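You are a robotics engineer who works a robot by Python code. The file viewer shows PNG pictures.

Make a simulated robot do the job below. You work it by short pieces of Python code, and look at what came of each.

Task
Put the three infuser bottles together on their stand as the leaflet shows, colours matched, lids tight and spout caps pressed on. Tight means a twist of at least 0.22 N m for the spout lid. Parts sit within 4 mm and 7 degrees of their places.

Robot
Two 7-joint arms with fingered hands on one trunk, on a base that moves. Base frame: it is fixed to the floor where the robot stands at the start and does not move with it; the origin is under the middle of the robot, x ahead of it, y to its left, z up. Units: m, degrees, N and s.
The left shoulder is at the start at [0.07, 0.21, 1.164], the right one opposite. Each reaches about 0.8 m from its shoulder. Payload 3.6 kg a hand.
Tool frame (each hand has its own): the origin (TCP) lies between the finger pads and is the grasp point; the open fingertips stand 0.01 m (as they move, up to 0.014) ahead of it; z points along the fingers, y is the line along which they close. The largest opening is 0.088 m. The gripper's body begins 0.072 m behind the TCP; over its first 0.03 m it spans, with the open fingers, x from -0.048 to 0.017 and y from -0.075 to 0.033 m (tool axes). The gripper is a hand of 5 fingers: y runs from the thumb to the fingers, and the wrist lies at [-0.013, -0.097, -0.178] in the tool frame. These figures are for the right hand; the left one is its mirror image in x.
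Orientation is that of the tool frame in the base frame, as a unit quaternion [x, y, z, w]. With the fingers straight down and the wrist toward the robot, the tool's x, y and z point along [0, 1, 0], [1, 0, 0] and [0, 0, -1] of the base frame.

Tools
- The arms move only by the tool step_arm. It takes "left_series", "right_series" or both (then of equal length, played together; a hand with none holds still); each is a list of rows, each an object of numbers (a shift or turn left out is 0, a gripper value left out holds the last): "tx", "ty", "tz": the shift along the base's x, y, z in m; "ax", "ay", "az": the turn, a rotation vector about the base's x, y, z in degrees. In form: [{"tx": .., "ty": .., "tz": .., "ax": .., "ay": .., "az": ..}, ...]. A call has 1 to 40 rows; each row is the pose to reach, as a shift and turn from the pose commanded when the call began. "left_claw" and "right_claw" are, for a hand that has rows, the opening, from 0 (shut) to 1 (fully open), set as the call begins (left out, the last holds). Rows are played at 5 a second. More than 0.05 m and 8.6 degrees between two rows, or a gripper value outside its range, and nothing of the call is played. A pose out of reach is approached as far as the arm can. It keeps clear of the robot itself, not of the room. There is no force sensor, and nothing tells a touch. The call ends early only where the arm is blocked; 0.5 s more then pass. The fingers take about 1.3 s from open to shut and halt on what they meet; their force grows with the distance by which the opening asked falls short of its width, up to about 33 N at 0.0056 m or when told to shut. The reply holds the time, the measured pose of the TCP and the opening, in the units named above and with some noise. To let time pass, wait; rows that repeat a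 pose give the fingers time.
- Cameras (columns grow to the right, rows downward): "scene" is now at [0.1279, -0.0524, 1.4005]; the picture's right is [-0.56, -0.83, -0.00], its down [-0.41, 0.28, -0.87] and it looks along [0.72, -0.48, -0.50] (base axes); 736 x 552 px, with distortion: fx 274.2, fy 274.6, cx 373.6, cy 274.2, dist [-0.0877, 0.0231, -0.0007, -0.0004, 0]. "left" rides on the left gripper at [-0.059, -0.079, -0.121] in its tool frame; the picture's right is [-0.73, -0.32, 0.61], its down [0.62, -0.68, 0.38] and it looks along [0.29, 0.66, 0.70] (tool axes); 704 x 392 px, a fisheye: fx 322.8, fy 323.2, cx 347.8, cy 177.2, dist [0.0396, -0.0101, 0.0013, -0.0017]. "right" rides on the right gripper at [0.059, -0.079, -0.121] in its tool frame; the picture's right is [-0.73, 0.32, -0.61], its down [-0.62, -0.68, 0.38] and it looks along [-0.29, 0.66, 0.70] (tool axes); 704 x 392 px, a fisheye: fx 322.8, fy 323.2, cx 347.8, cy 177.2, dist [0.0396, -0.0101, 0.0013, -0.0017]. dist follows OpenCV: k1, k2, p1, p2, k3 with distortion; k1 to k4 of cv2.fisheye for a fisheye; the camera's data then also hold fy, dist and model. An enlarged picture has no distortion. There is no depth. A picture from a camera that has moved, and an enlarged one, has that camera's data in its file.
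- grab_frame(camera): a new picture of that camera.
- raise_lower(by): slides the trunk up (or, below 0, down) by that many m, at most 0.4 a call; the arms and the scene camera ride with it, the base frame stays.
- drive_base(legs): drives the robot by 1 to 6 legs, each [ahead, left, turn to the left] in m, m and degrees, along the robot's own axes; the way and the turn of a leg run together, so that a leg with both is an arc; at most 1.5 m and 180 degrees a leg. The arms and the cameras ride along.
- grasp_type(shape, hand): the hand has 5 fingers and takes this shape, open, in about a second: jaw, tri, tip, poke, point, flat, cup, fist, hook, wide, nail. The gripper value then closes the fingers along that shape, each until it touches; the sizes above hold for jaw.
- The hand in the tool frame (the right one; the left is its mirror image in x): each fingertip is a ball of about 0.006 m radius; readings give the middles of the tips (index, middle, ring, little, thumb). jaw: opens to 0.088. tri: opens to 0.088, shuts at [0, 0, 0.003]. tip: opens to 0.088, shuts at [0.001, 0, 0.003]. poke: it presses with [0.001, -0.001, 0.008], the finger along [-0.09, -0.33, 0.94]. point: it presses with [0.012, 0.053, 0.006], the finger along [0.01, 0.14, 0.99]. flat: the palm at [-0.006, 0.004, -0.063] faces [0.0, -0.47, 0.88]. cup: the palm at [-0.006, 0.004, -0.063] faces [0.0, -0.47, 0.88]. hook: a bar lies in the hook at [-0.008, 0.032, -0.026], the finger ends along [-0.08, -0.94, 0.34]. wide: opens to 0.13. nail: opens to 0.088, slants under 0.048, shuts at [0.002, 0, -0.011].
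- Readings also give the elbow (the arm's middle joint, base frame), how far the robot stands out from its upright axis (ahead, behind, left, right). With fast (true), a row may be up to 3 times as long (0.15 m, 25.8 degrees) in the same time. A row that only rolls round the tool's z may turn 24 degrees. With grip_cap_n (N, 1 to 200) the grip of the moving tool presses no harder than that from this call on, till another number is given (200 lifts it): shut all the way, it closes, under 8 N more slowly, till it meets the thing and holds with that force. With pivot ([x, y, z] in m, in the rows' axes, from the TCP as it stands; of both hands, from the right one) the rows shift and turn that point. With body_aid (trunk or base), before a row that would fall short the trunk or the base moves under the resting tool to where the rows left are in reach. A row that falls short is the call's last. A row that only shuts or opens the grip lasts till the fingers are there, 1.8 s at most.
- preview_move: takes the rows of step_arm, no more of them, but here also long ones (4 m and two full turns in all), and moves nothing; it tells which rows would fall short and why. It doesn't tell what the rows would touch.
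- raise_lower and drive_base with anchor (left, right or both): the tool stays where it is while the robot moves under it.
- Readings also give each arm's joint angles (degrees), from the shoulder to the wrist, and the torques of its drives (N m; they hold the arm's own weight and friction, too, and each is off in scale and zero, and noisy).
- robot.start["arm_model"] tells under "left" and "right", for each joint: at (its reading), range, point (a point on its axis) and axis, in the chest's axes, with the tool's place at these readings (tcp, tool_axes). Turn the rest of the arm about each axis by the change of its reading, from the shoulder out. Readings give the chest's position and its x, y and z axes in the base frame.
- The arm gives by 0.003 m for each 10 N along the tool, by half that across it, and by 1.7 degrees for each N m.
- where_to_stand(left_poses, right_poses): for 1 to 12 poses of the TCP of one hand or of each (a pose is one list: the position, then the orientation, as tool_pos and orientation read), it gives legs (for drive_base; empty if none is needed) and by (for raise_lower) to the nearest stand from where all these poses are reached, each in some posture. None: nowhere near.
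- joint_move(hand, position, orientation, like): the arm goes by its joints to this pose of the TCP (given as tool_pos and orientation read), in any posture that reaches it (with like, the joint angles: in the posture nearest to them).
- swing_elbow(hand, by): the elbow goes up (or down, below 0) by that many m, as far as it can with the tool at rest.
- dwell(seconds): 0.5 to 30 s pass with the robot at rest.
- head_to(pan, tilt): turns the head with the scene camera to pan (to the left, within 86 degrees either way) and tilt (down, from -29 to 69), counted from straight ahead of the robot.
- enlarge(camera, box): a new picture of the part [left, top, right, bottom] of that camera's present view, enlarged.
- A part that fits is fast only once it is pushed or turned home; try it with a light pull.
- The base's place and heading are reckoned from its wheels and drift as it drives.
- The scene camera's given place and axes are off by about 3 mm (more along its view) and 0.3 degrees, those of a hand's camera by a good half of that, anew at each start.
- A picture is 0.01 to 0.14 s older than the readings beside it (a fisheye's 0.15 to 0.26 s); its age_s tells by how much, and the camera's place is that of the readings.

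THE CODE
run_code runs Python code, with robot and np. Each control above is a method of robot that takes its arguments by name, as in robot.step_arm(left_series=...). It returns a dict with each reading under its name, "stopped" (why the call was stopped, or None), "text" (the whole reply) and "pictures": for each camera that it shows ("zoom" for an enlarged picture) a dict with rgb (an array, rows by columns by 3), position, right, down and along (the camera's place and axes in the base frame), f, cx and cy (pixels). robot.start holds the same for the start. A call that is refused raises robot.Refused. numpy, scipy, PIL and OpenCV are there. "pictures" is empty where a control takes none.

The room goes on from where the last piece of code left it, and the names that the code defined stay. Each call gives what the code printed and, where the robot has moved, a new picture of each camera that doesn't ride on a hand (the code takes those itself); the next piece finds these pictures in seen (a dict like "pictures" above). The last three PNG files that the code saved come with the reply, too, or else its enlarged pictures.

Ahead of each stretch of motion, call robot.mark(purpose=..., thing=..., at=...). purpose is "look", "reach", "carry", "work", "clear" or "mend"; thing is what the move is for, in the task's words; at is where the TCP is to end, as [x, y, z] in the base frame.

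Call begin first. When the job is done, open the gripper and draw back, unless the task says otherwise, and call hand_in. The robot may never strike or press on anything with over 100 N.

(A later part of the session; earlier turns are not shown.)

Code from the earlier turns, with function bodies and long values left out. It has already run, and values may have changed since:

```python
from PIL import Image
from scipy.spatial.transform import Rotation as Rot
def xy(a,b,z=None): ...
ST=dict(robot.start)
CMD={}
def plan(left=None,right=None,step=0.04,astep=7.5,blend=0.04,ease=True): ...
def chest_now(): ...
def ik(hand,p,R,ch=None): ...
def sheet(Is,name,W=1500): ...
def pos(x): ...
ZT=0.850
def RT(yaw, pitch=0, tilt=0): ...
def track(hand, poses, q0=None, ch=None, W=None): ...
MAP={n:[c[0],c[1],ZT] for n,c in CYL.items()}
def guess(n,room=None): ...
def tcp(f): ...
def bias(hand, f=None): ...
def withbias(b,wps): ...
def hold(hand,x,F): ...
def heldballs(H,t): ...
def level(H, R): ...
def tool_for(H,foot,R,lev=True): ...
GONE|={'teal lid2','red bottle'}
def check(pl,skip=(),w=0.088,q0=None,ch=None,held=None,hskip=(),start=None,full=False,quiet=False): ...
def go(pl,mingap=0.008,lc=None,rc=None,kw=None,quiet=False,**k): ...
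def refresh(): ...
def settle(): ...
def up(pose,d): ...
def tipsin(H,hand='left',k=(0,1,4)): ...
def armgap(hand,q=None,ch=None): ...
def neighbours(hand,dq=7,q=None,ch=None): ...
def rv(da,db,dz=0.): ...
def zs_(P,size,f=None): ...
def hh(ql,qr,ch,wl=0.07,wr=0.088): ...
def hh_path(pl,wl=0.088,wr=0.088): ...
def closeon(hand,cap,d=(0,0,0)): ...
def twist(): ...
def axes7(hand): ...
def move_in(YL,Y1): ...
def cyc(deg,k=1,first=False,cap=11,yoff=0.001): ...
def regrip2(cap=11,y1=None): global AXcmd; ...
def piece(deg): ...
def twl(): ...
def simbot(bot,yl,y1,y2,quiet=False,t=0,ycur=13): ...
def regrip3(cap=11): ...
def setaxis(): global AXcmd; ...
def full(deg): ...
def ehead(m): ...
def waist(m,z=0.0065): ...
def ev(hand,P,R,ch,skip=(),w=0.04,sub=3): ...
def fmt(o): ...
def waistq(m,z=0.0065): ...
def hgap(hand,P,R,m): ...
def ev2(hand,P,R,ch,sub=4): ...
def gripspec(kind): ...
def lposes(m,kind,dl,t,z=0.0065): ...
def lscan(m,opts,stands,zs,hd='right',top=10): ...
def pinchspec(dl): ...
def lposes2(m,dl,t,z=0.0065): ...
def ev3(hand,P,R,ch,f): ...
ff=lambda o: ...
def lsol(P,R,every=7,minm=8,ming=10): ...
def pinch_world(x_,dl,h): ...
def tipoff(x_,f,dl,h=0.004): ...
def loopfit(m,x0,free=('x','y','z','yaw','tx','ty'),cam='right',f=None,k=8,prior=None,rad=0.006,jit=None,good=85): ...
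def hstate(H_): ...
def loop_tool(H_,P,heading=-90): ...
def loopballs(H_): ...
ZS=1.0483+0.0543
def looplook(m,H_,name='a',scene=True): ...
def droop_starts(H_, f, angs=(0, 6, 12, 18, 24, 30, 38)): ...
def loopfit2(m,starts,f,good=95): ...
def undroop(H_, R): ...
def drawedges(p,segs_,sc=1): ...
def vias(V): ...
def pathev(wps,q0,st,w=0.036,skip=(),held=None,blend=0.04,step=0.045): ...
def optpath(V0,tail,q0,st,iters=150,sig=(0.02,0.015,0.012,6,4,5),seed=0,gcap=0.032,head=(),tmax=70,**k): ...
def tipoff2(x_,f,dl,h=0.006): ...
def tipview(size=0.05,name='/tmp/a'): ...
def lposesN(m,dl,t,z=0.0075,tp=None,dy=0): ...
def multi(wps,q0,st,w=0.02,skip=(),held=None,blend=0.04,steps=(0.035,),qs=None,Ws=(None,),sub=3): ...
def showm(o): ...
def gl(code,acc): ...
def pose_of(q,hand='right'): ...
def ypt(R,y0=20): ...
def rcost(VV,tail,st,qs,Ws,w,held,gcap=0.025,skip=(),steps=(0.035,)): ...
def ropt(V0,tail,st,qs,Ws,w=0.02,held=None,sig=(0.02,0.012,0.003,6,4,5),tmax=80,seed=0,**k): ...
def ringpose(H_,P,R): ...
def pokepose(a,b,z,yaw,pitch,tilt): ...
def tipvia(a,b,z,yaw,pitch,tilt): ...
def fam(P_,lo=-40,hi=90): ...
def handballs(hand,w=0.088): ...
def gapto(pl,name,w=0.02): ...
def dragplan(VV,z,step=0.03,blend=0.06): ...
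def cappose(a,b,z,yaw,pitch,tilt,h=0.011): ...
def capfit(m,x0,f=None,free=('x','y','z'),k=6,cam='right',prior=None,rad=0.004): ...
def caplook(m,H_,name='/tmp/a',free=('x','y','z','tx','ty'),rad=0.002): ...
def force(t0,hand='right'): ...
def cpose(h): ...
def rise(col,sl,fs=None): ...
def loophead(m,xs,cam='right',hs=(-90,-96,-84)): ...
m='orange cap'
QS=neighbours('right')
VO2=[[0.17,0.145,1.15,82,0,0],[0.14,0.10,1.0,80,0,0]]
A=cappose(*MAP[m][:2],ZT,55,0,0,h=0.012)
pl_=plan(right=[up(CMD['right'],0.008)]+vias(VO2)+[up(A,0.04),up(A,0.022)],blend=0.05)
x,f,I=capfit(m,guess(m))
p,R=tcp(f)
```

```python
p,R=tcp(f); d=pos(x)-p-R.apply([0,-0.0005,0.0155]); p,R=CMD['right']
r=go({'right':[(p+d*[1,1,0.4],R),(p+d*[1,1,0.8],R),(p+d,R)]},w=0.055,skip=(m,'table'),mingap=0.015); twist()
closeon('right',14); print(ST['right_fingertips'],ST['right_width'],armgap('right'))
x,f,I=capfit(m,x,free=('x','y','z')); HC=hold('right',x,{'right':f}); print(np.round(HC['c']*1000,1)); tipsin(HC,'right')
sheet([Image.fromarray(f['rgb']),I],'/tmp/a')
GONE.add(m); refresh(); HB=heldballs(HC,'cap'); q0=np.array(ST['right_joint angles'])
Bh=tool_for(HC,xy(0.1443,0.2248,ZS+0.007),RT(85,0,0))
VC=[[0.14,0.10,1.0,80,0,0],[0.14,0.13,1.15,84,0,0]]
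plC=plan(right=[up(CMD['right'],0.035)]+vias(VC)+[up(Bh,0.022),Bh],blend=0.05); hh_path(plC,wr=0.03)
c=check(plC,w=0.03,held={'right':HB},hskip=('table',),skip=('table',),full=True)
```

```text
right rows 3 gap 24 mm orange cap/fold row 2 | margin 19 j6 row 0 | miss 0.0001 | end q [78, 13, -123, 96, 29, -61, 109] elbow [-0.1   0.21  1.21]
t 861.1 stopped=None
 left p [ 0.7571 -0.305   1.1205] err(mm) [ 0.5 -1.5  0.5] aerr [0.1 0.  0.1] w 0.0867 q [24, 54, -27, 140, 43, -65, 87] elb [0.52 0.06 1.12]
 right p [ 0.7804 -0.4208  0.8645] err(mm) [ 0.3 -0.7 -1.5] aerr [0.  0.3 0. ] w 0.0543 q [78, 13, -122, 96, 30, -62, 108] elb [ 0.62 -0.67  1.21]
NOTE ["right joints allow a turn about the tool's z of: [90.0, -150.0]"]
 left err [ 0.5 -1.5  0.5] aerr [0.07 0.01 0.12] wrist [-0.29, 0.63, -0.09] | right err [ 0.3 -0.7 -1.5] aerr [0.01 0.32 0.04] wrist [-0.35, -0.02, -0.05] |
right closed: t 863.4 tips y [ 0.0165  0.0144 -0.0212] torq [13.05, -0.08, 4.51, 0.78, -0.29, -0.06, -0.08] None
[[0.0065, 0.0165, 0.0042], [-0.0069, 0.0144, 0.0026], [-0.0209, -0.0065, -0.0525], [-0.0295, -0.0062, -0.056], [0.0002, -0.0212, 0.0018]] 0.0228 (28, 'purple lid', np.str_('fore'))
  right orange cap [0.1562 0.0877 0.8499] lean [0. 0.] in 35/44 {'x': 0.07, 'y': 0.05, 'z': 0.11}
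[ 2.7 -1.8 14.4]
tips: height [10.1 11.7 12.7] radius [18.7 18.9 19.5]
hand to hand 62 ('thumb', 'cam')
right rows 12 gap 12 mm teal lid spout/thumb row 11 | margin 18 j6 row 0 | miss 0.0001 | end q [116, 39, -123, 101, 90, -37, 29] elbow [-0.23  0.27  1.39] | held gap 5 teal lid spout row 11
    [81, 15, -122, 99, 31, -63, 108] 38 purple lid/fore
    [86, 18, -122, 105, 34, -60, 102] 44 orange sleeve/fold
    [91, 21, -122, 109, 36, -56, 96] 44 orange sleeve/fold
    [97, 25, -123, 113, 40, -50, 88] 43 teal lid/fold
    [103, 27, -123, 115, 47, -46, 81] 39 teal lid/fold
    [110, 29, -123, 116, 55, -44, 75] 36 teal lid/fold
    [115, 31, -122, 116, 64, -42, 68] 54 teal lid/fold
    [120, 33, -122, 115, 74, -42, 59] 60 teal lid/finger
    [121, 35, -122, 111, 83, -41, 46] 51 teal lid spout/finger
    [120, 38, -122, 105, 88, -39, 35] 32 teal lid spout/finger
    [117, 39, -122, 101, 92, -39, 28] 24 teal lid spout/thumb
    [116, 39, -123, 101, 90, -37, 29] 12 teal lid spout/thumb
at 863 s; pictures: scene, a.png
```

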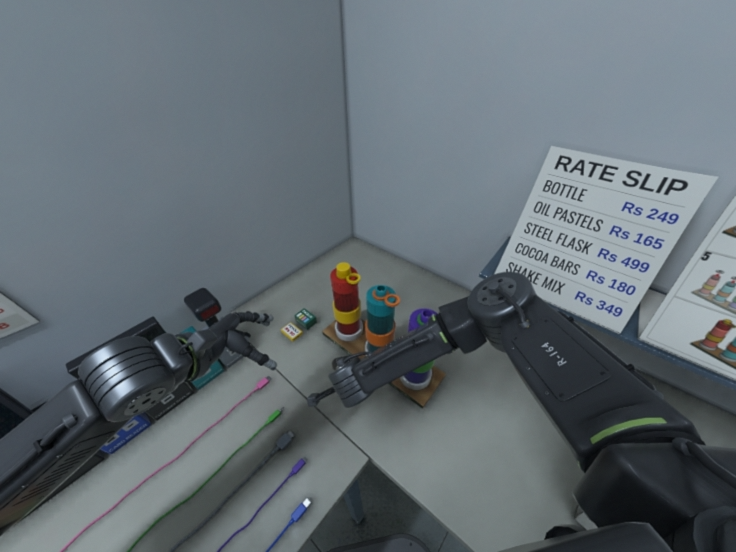

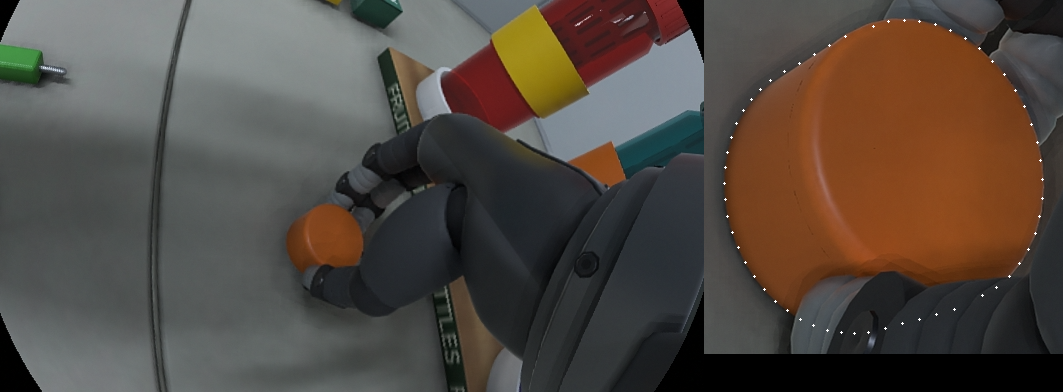

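```python
robot.mark(purpose='carry',thing='orange spout cap',at=[float(v) for v in Bh[0]-[0,0,0.021]])
r=go(plC,w=0.03,held={'right':HB},hskip=('table',),skip=('table',),mingap=0.004,kw={'grip_cap_n':22}); settle(); twist(); print(ST['right_fingertips'],ST['right_width'])
x,xs,HC2,f=caplook(m,HC)
xc,fs,Ic=capfit(m,x,cam='scene',free=('x','y','z','tx','ty'),rad=0.003,prior={'z':0.002})
```

```text
right rows 12 gap 12 mm teal lid spout/thumb row 11 | margin 18 j6 row 0 | miss 0.0001 | end q [116, 39, -123, 101, 90, -37, 29] elbow [-0.23  0.27  1.39] | held gap 5 teal lid spout row 11
t 866.4 stopped=None
 left p [ 0.7569 -0.3055  1.1206] err(mm) [ 0.3 -2.   0.6] aerr [ 0.2 -0.1  0.1] w 0.0867 q [23, 54, -27, 140, 43, -65, 87] elb [0.52 0.06 1.13]
 right p [ 0.8444 -0.5409  1.1223] err(mm) [-1.1  0.1 -1.7] aerr [-0. -0. -0.] w 0.0187 q [116, 39, -123, 102, 88, -38, 31] elb [ 0.55 -0.78  1.39]
NOTE ["right joints allow a turn about the tool's z of: [110.0, -80.0]"]
 left err [ 0.4 -2.2  0.6] aerr [ 0.1  -0.02  0.05] wrist [-0.26, 0.63, -0.02] | right err [-1.   0.1 -1.9] aerr [ 0.22 -0.05 -0.12] wrist [-0.08, 0.45, -0.06] |
[[0.0065, 0.0165, 0.0042], [-0.0074, 0.0146, 0.0023], [-0.0208, -0.0039, -0.055], [-0.0312, -0.0044, -0.0586], [-0.0001, -0.0198, 0.0035]] 0.0187
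  right orange cap [0.1413 0.2215 1.1107] lean [1.6 1.5] in 41/45 {'x': 0.14, 'y': 0.05, 'z': 0.13, 'tx': 9.69, 'ty': 6.62}
  in tool [ 3.6 -2.2 14.5] [ 0.011  0.032 -0.999]
tips: height [10.9 12.6 10.4] radius [18.6 19.8 18.4]
  right teal lid room [0.1442 0.2238 1.0503] grip point in tool [ 1.5  1.  49.8] lean [0. 0.] in 41/55
  spout minus cap (a,b) [2.9 2.3], cap foot over the lid top 26.1
  scene orange cap [0.1419 0.2221 1.1101] lean [1.8 1.7] in 46/47 {'x': 0.69, 'y': 0.24, 'z': 0.62, 'tx': 9.28, 'ty': 10.54}
at 867 s; pictures: scene, a.png
```

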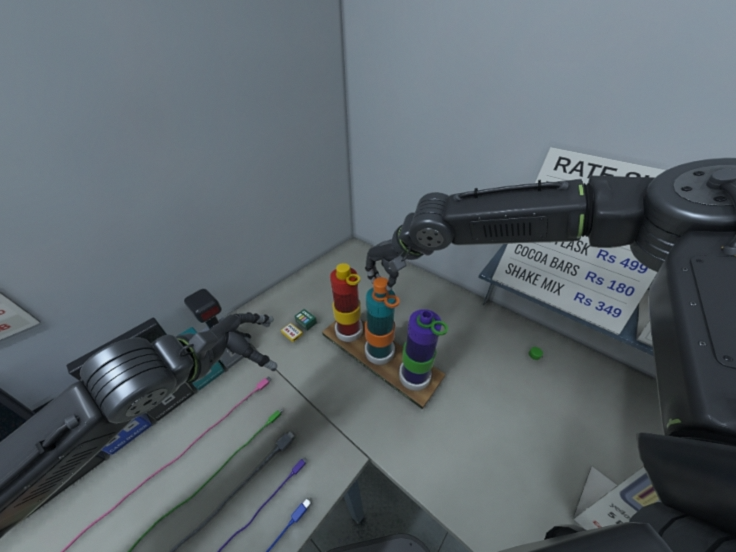

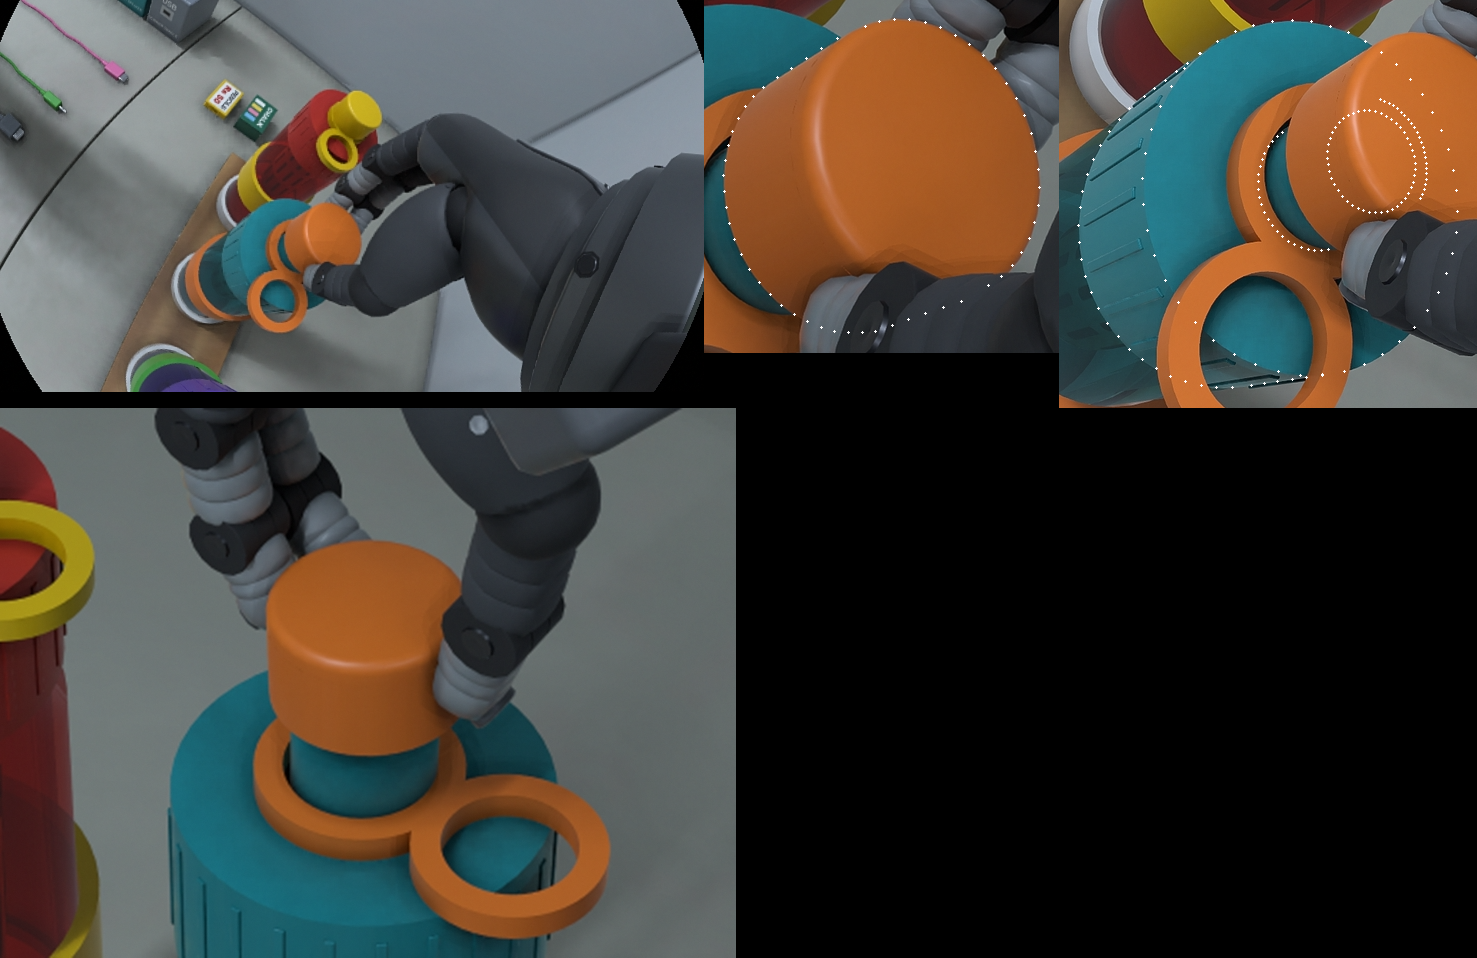

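```python
SK=('teal lid','disc2','orange loop','teal basket','teal bottle')
b=bias('right',f); p,R=tcp(f); foot=pos(x); dd=(pos(xs)-pos(x))*[1,1,0]
Rl=level(HC2,R); ZLc=xs['z']+0.0343
def cpose(H_,h): return ringpose(H_,np.r_[(foot+dd)[:2],ZLc+h],Rl)
r=go({'right':withbias(b,[cpose(HC2,0.0245),cpose(HC2,0.0225),cpose(HC2,0.0225),cpose(HC2,0.0225)])},w=0.03,skip=SK); twist(); TQ0=np.array(ST['right_joint torques']); print(TQ0)
x,xs,HC3,f=caplook(m,HC2)
```

```text
right rows 4 gap 45 mm teal lid spout/fold row 1 | margin 25 j3 row 1 | miss 0.0001 | end q [115, 40, -122, 101, 87, -35, 31] elbow [-0.23  0.27  1.38]
t 867.8 stopped=None
 left p [ 0.757  -0.3057  1.1206] err(mm) [ 0.4 -2.2  0.6] aerr [ 0.1 -0.   0. ] w 0.0867 q [23, 54, -27, 140, 43, -65, 87] elb [0.52 0.06 1.13]
 right p [ 0.8482 -0.5431  1.1197] err(mm) [-0.6 -1.4 -0.7] aerr [-0.1 -0.  -0. ] w 0.0187 q [115, 40, -123, 102, 86, -35, 32] elb [ 0.55 -0.79  1.38]
NOTE ["right joints allow a turn about the tool's z of: [120.0, -80.0]"]
 left err [ 0.4 -2.2  0.6] aerr [ 0.1  -0.02  0.05] wrist [-0.28, 0.62, -0.01] | right err [-0.6 -1.4 -0.7] aerr [-0.07 -0.02 -0.02] wrist [-0.13, 0.46, -0.04] |
[12.9  -0.59  5.33 -1.29 -0.13  0.46 -0.04]
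  right orange cap [0.1454 0.226  1.1045] lean [0.3 0.6] in 43/46 {'x': 0.15, 'y': 0.05, 'z': 0.12, 'tx': 9.62, 'ty': 6.01}
  in tool [ 3.6 -2.3 14.4] [ 0.017  0.037 -0.999]
tips: height [10.9 12.5 10.2] radius [18.6 19.9 18.3]
  right teal lid room [0.1455 0.2253 1.0478] grip point in tool [ 4.1 -3.2 46.1] lean [0. 0.] in 47/53
  spout minus cap (a,b) [ 0.1 -0.7], cap foot over the lid top 22.4
at 868 s; pictures: scene, a.png
```

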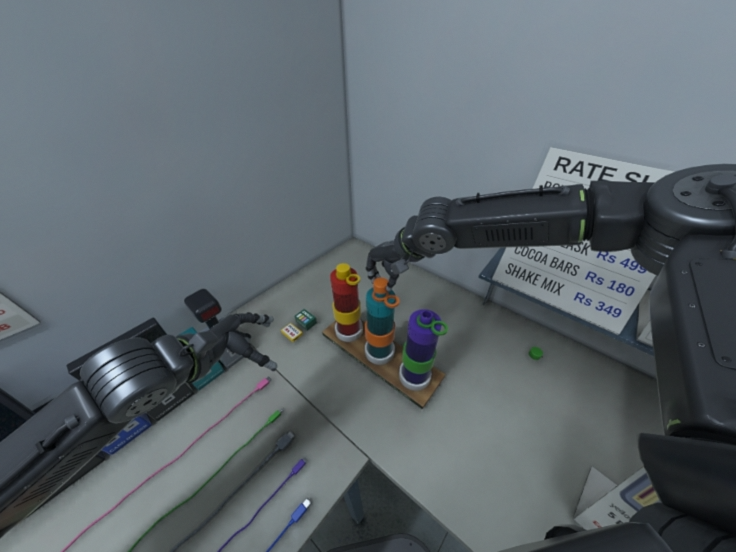

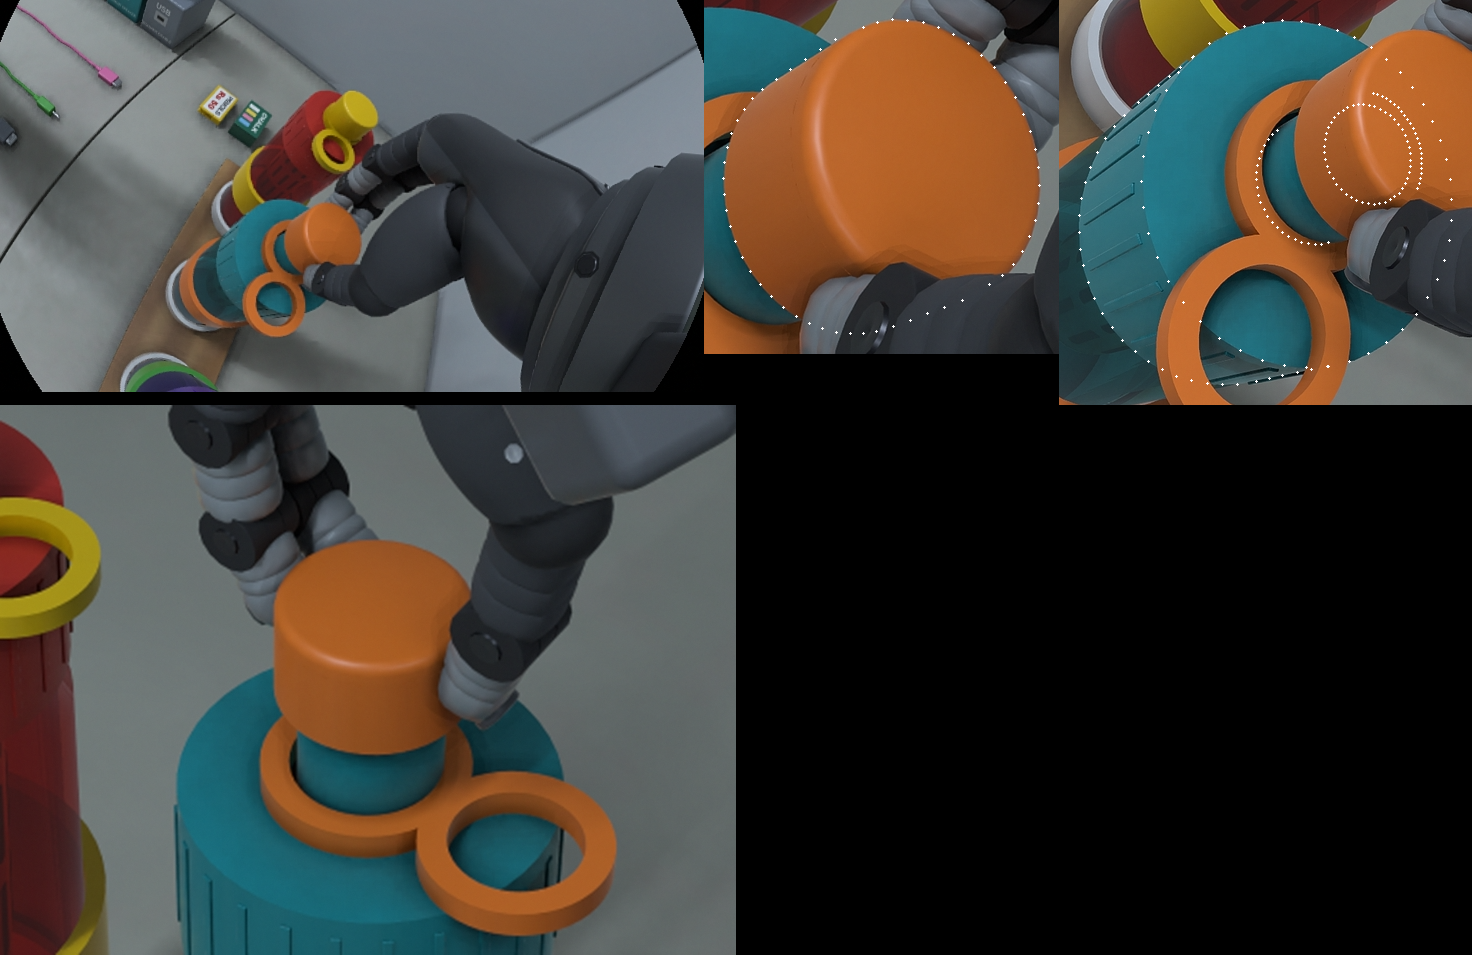

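```python
dd=(pos(xs)-pos(x))*[0.8,0.8,0]; p,R=CMD['right']
r=go({'right':[(p+dd+[0,0,-z_],R) for z_ in(0.0012,0.004,0.007)]},w=0.03,skip=SK); twist(); F_=force(TQ0)
if abs(F_[2])<3:
    p,R=CMD['right']
    r=go({'right':[(p+[0,0,-z_],R) for z_ in(0.003,0.006,0.0085,0.0085)]},w=0.03,skip=SK); twist(); F_=force(TQ0)
x,xs,HC4,f=caplook(m,HC3)
```

```text
right rows 3 gap 38 mm teal lid spout/fold row 2 | margin 24 j3 row 2 | miss 0.0000 | end q [114, 39, -123, 101, 86, -35, 32] elbow [-0.23  0.27  1.38]
t 869.0 stopped=None
 left p [ 0.7569 -0.3057  1.1206] err(mm) [ 0.3 -2.2  0.6] aerr [ 0.2 -0.1  0.1] w 0.0867 q [23, 54, -27, 140, 43, -65, 87] elb [0.52 0.06 1.13]
 right p [ 0.8486 -0.5422  1.1121] err(mm) [ 0.1 -1.  -1.3] aerr [-0.1  0.1 -0.1] w 0.0187 q [114, 40, -123, 102, 85, -35, 33] elb [ 0.55 -0.78  1.38]
NOTE ["right joints allow a turn about the tool's z of: [120.0, -80.0]"]
 left err [ 0.3 -2.2  0.6] aerr [ 0.18 -0.1   0.08] wrist [-0.31, 0.6, 0.02] | right err [ 0.1 -1.  -1.3] aerr [-0.11  0.14 -0.12] wrist [-0.07, 0.49, -0.11] |
  hand pushes with (a,b,z) [ 0.2 -0.3 -0.2] N; only down: -0.1 N; dt [-0.08 -0.68  0.16 -0.11  0.06  0.03 -0.07]
right rows 4 gap 30 mm teal lid spout/fold row 2 | margin 24 j3 row 2 | miss 0.0000 | end q [113, 39, -123, 101, 84, -34, 32] elbow [-0.23  0.27  1.37]
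t 869.9 stopped=None
 left p [ 0.757  -0.3057  1.1206] err(mm) [ 0.4 -2.2  0.6] aerr [ 0.1 -0.   0. ] w 0.0867 q [23, 54, -27, 140, 43, -65, 87] elb [0.52 0.06 1.13]
 right p [ 0.848  -0.5408  1.1048] err(mm) [-0.5  0.4 -0.1] aerr [-0.1  0.1 -0.1] w 0.0187 q [113, 39, -123, 102, 84, -34, 33] elb [ 0.55 -0.78  1.38]
NOTE ["right joints allow a turn about the tool's z of: [120.0, -80.0]"]
 left err [ 0.4 -2.2  0.6] aerr [ 0.1  -0.02  0.05] wrist [-0.29, 0.62, -0.05] | right err [-0.5  0.4 -0.1] aerr [-0.11  0.14 -0.12] wrist [-0.15, 0.52, -0.1] |
  hand pushes with (a,b,z) [ 0.9  0.2 -0.5] N; only down: -0.4 N; dt [ 0.02 -0.82  0.07 -0.38 -0.02  0.06 -0.06]
  right orange cap [0.1478 0.226  1.0905] lean [0.2 0.4] in 42/45 {'x': 0.15, 'y': 0.05, 'z': 0.12, 'tx': 9.73, 'ty': 6.53}
  in tool [ 3.7 -2.3 14.3] [ 0.014  0.035 -0.999]
tips: height [10.8 12.5 10.2] radius [18.7 20.  18.3]
  right teal lid room [0.1474 0.2254 1.0472] grip point in tool [ 4.1 -3.4 32.6] lean [0. 0.] in 33/47
  spout minus cap (a,b) [-0.5 -0.6], cap foot over the lid top 9.0
at 870 s; pictures: scene, a.png
```

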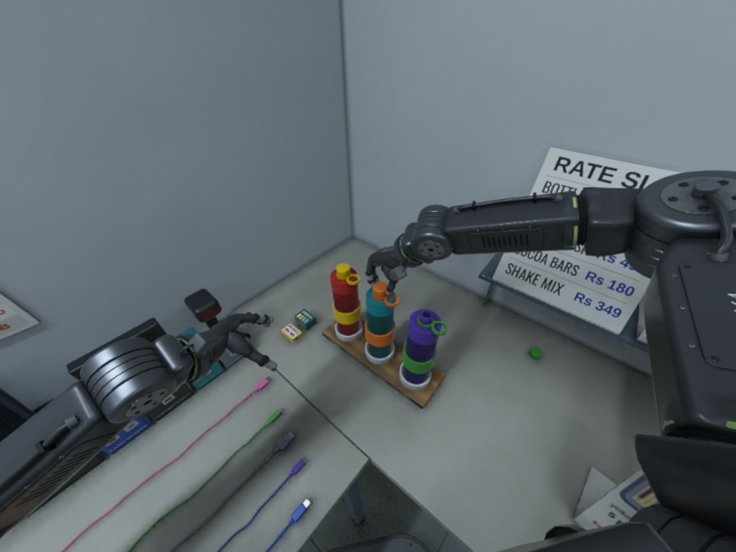

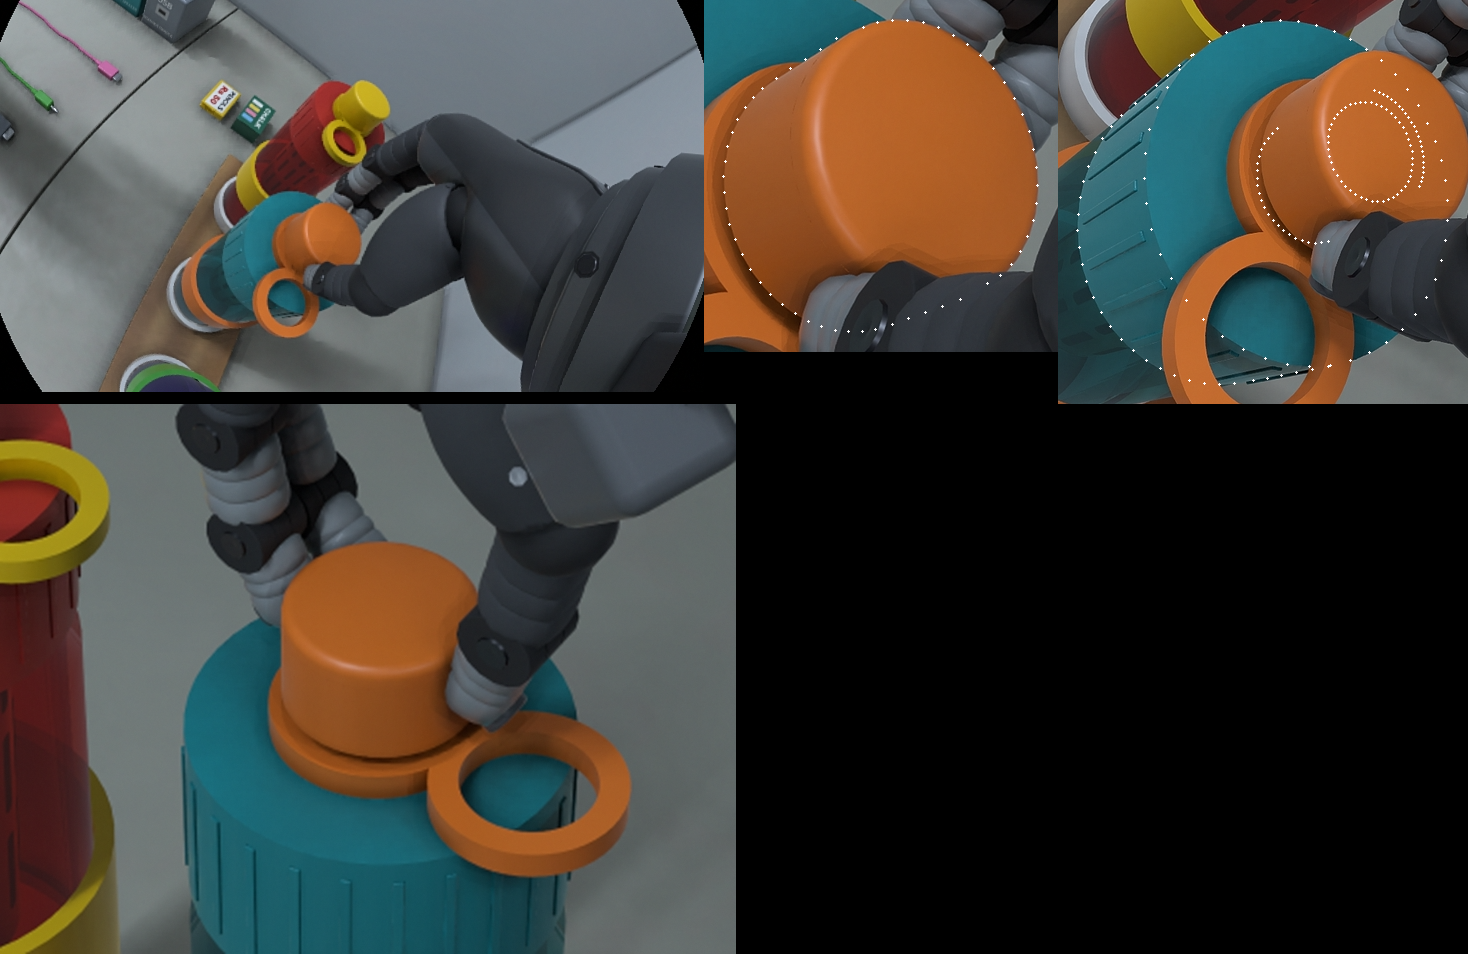

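```python
p,R=CMD['right']; zN=p[2]-0.0025; sh=rv(-0.0008,-0.0003)
robot.mark(purpose='work',thing='orange spout cap',at=[float(v) for v in p-[0,0,0.003]])
r=go({'right':[(p+sh+[0,0,-z_],R) for z_ in(0.0025,0.0055,0.009,0.0125,0.0155,0.0155)]},w=0.03,skip=SK,kw={'grip_cap_n':25}); twist(); F_=force(TQ0); print(ST['right_fingertips'],ST['right_width'])
x,xs,HC5,f=caplook(m,HC4); xl_,h1,Il=loophead('orange loop',xs)
```

```text
right rows 6 gap 15 mm teal lid spout/fold row 4 | margin 23 j3 row 4 | miss 0.0000 | end q [111, 39, -124, 101, 81, -33, 34] elbow [-0.23  0.27  1.37]
t 871.4 stopped=None
 left p [ 0.7558 -0.3055  1.122 ] err(mm) [-0.8 -2.   2. ] aerr [-0.  -0.1  0.2] w 0.0867 q [24, 54, -27, 140, 43, -65, 87] elb [0.53 0.06 1.13]
 right p [ 0.8474 -0.5418  1.0998] err(mm) [-0.3 -0.4 10.4] aerr [ 0.1 -0.4 -0.1] w 0.0187 q [113, 39, -124, 101, 83, -32, 34] elb [ 0.56 -0.78  1.37]
NOTE ["right joints allow a turn about the tool's z of: [120.0, 0.0]"]
 left err [-0.8 -2.   2. ] aerr [-0.   -0.07  0.16] wrist [-0.28, 0.65, -0.05] | right err [-0.3 -0.4 10.4] aerr [ 0.11 -0.39 -0.12] wrist [0.43, -1.19, -0.3] |
  hand pushes with (a,b,z) [  2.1  -1.4 -22.7] N; only down: 20.2 N; dt [-11.37  -2.34  -7.69   2.76   0.56  -1.65  -0.26]
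[[0.0081, 0.0158, 0.0033], [-0.0061, 0.0123, 0.0033], [-0.0208, -0.0039, -0.055], [-0.0312, -0.0044, -0.0586], [0.0023, -0.0211, 0.0027]] 0.0187
  right orange cap [0.1455 0.2236 1.0881] lean [-0.8  1.1] in 37/44 {'x': 0.15, 'y': 0.07, 'z': 0.12, 'tx': 9.92, 'ty': 6.61}
  in tool [ 5.1 -3.3 11.7] [ 0.03   0.035 -0.999]
tips: height [9.2 8.6 8.3] radius [19.  19.1 18.4]
  right teal lid room [0.1458 0.2237 1.0477] grip point in tool [ 4.9 -3.6 27.1] lean [0. 0.] in 44/49
  spout minus cap (a,b) [0.3 0.1], cap foot over the lid top 6.1
  right orange loop [0.1465 0.2233 1.0818] heading -88.7 (spout to eye -89.4) in 81/82
at 871 s; pictures: scene, a.png
```

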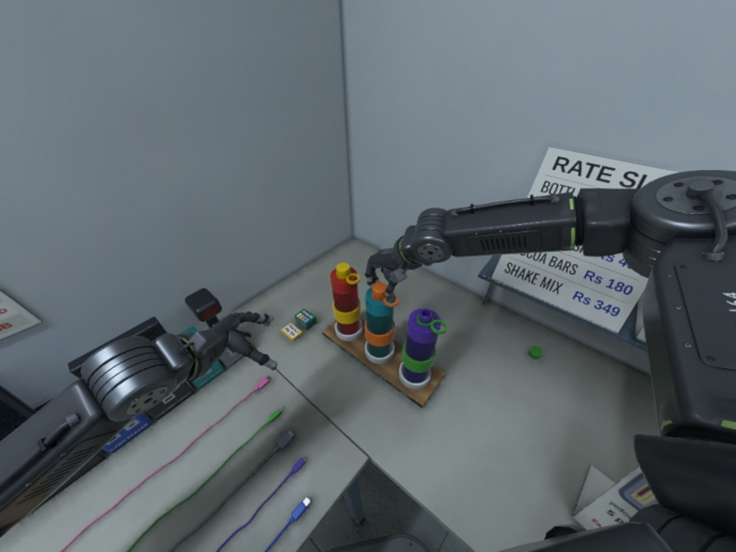

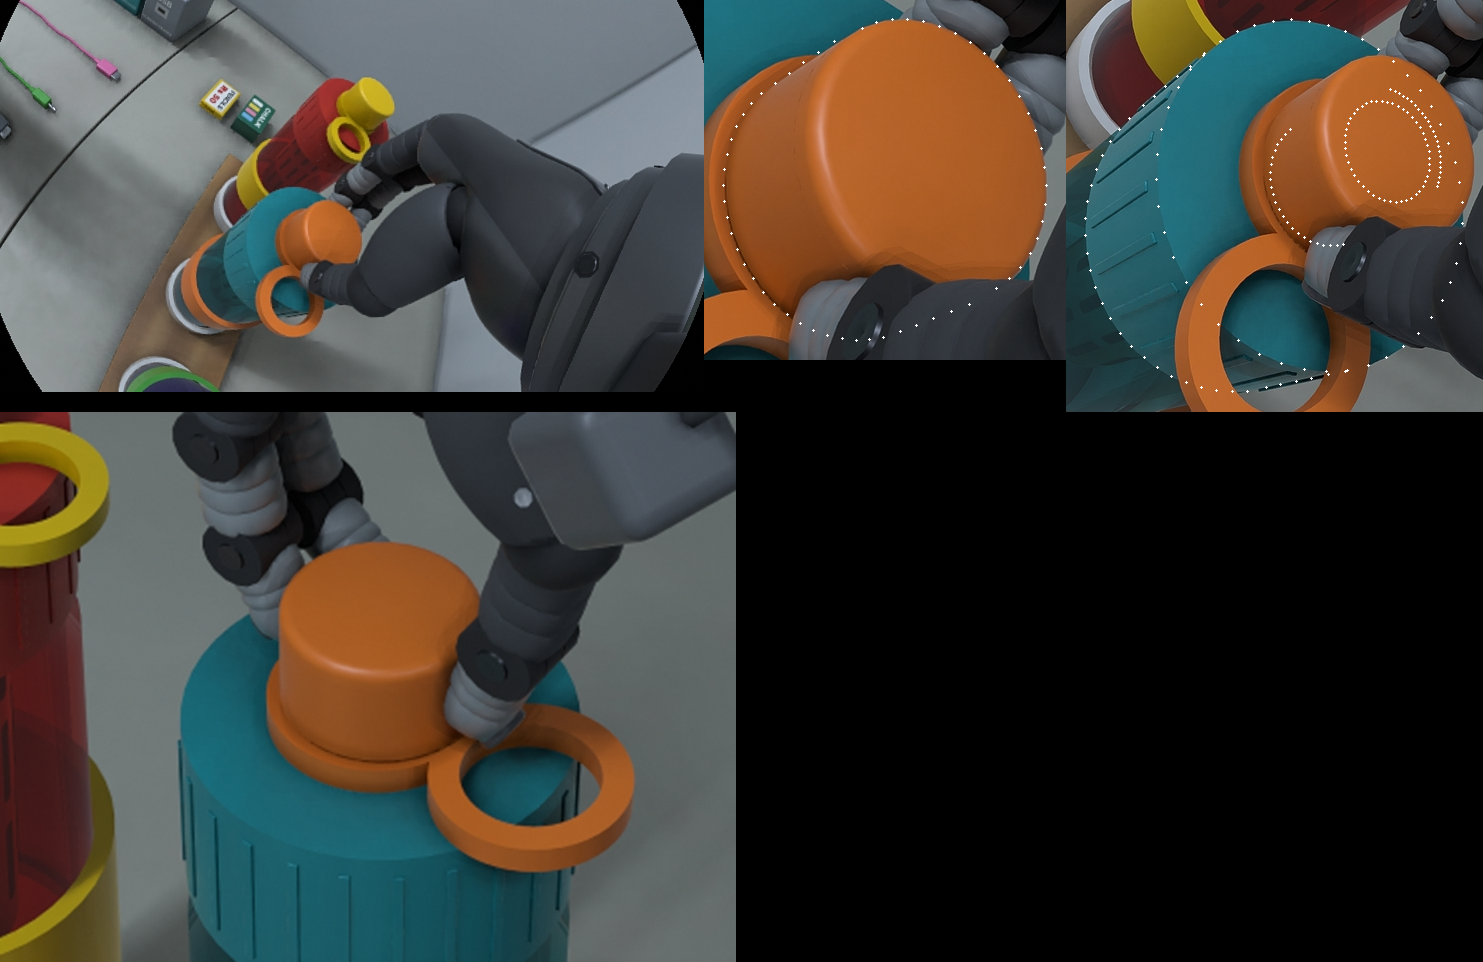

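```python
p,R=CMD['right']; zN=1.1004
r=go({'right':[(np.r_[p[:2],z_],R) for z_ in(p[2]+0.005,zN,zN+0.003,zN+0.005,zN+0.005)]},w=0.03,skip=SK); twist(); force(TQ0); print(ST['right_fingertips'])
x,xs,HC6,f=caplook(m,HC5); xl_,h1,Il=loophead('orange loop',xs); Is_=rise('teal','orange')
```

```text
right rows 5 gap 18 mm teal lid spout/fold row 0 | margin 22 j3 row 0 | miss 0.0001 | end q [113, 39, -124, 101, 86, -33, 31] elbow [-0.23  0.27  1.38]
t 872.6 stopped=None
 left p [ 0.7577 -0.3048  1.1217] err(mm) [ 1.1 -1.3  1.7] aerr [0.1 0.  0.1] w 0.0867 q [24, 54, -27, 140, 43, -65, 87] elb [0.52 0.06 1.13]
 right p [ 0.8491 -0.5437  1.1045] err(mm) [ 1.4 -2.3 -0.9] aerr [-0.1  0.1 -0.1] w 0.0176 q [114, 39, -124, 102, 84, -34, 33] elb [ 0.55 -0.79  1.38]
NOTE ["right joints allow a turn about the tool's z of: [120.0, -80.0]"]
 left err [ 1.1 -1.3  1.7] aerr [0.07 0.01 0.12] wrist [-0.31, 0.66, -0.02] | right err [ 1.4 -2.3 -0.9] aerr [-0.11  0.14 -0.12] wrist [-0.05, 0.54, -0.1] |
  hand pushes with (a,b,z) [-2.  -0.4  3.5] N; only down: -1.7 N; dt [ 1.67  0.19  0.77 -0.08  0.08  0.08 -0.06]
[[0.0086, 0.0163, 0.0041], [-0.0061, 0.0123, 0.0033], [-0.0208, -0.0039, -0.055], [-0.0312, -0.0044, -0.0586], [-0.0001, -0.0188, 0.0026]]
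  right orange cap [0.1459 0.2263 1.0912] lean [0.1 1.3] in 38/46 {'x': 0.15, 'y': 0.07, 'z': 0.12, 'tx': 9.89, 'ty': 6.27}
  in tool [ 4.9 -3.4 13.1] [ 0.027  0.04  -0.999]
tips: height [ 9.8 10.1  9.7] radius [19.6 19.  16.7]
  right teal lid room [0.1459 0.2262 1.0507] grip point in tool [ 4.9 -3.8 28.5] lean [0. 0.] in 32/39
  spout minus cap (a,b) [ 0.  -0.1], cap foot over the lid top 6.2
  right orange loop [0.147  0.226  1.0848] heading -85.4 (spout to eye -85.5) in 84/84
  teal lid free [ 0.1 -0.1 -1.1] z only -1.1 18 27
  orange sleeve free [-0.4  0.7  3.7] z only 4.5 18 56
at 873 s; pictures: scene, a.png
```

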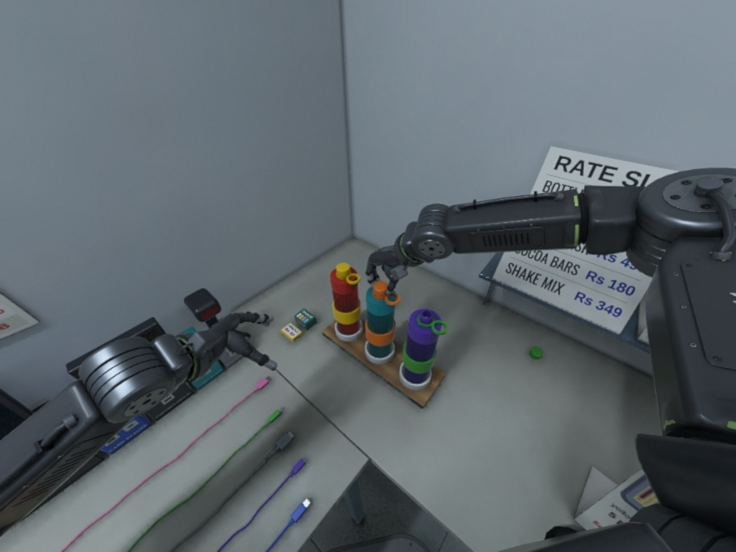

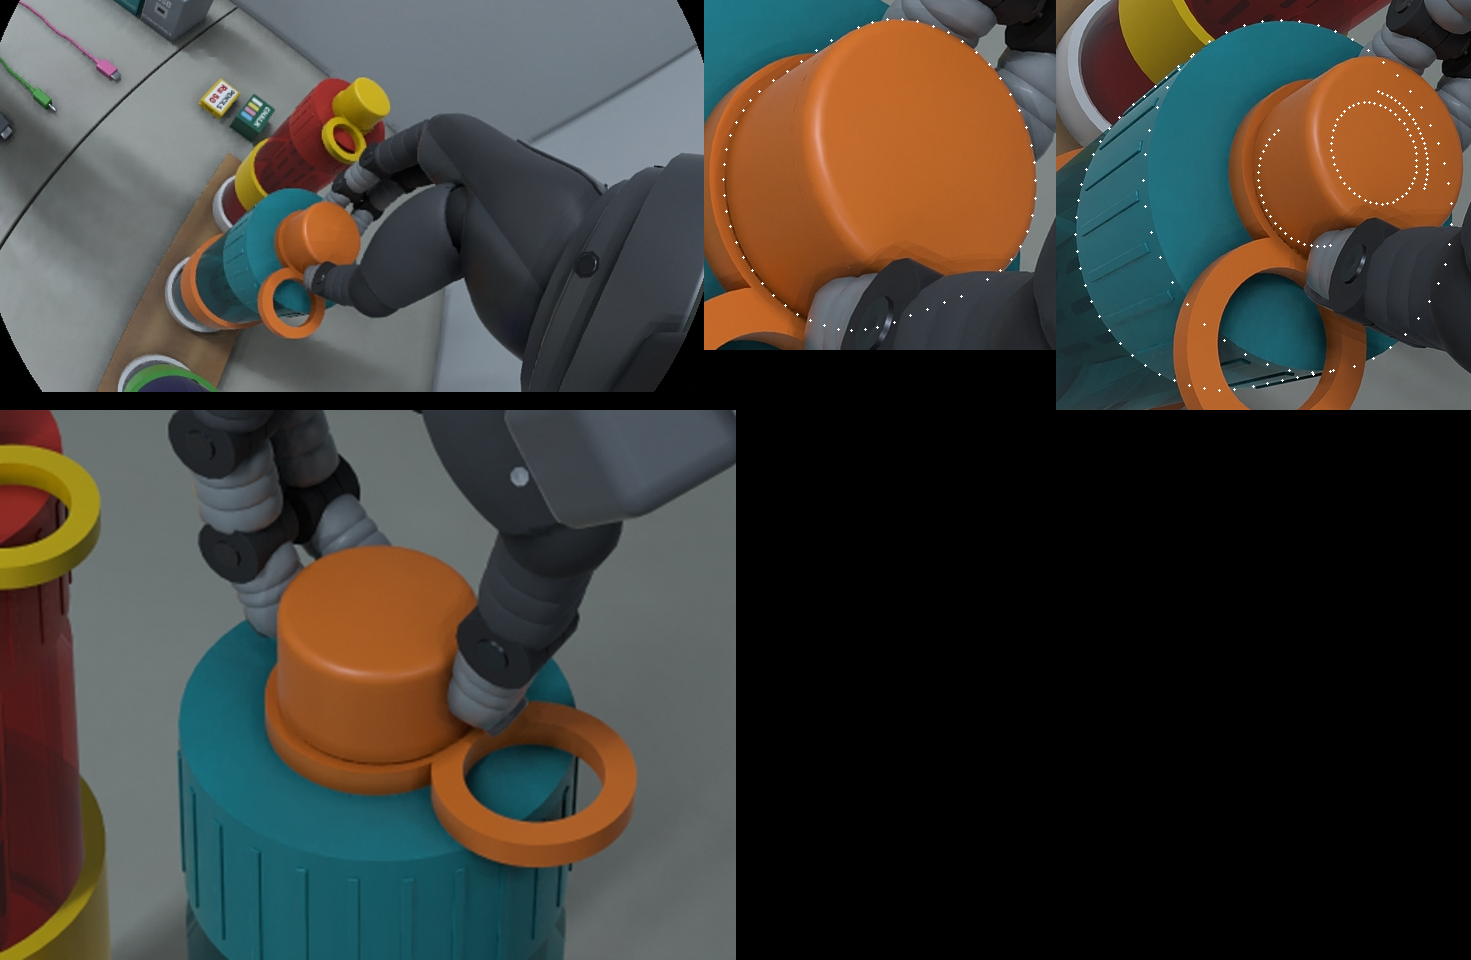

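```python
p,R=CMD['right']; cW=p+R.apply(HC6['c']); ps=[]; sh=rv(-0.0005,-0.0005)
for k,a_,dz in((0.6,-2,0.0),(1,-3.6,-0.0015),(1,-3.6,-0.004),(1,-3.6,-0.0055),(1,-3.6,-0.0055)):
    Rk=Rot.from_euler('z',a_,degrees=True)*R; ps.append((cW+k*sh+[0,0,dz]-Rk.apply(HC6['c']),Rk))
r=go({'right':ps},w=0.03,skip=SK); twist(); force(TQ0)
x,xs,HC7,f=caplook(m,HC6); xl_,h1,Il=loophead('orange loop',xs); xl2,h2,Il2=loophead('orange loop',xs,'scene'); Is_=rise('teal','orange')
```

```text
right rows 5 gap 25 mm teal lid spout/fold row 3 | margin 22 j3 row 3 | miss 0.0001 | end q [114, 39, -125, 103, 79, -34, 41] elbow [-0.23  0.27  1.38]
t 873.6 stopped=None
 left p [ 0.7566 -0.305   1.1211] err(mm) [ 0.  -1.5  1.1] aerr [0.1 0.  0.1] w 0.0867 q [24, 54, -27, 140, 43, -65, 87] elb [0.52 0.06 1.13]
 right p [ 0.8471 -0.5431  1.1021] err(mm) [ 0.3 -1.5  2.2] aerr [ 0.1 -0.2 -0.1] w 0.0175 q [114, 39, -124, 103, 79, -35, 41] elb [ 0.55 -0.78  1.38]
NOTE ["right joints allow a turn about the tool's z of: [120.0, -90.0]"]
 left err [ 0.  -1.5  1.1] aerr [0.07 0.01 0.12] wrist [-0.35, 0.69, -0.06] | right err [ 0.3 -1.5  2.2] aerr [ 0.1  -0.2  -0.08] wrist [0.16, 0.06, -0.08] |
  hand pushes with (a,b,z) [ 1.  -1.  -7.3] N; only down: 6.0 N; dt [-3.65 -1.64 -2.15  0.87  0.29 -0.4  -0.04]
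  right orange cap [0.1448 0.2237 1.0882] lean [-0.4  1.2] in 36/46 {'x': 0.16, 'y': 0.07, 'z': 0.13, 'tx': 10.67, 'ty': 6.2}
  in tool [ 5.5 -3.7 12.7] [ 0.032  0.035 -0.999]
tips: height [ 9.4  9.3 10.4] radius [19.9 20.3 18.6]
  right teal lid room [0.1452 0.2238 1.0476] grip point in tool [ 5.3 -3.8 28.3] lean [0. 0.] in 35/47
  spout minus cap (a,b) [0.4 0.1], cap foot over the lid top 6.3
  right orange loop [0.1459 0.2235 1.0818] heading -88.4 (spout to eye -89.1) in 83/84
  scene orange loop [0.1455 0.2245 1.0824] heading -88.1 (spout to eye -86.9) in 90/99
  teal lid free [ 0.  -0.4 -0.4] z only -1.3 27 55
  orange sleeve free [-0.5  0.1 -0.3] z only -0.4 25 61
at 874 s; pictures: scene, a.png
```

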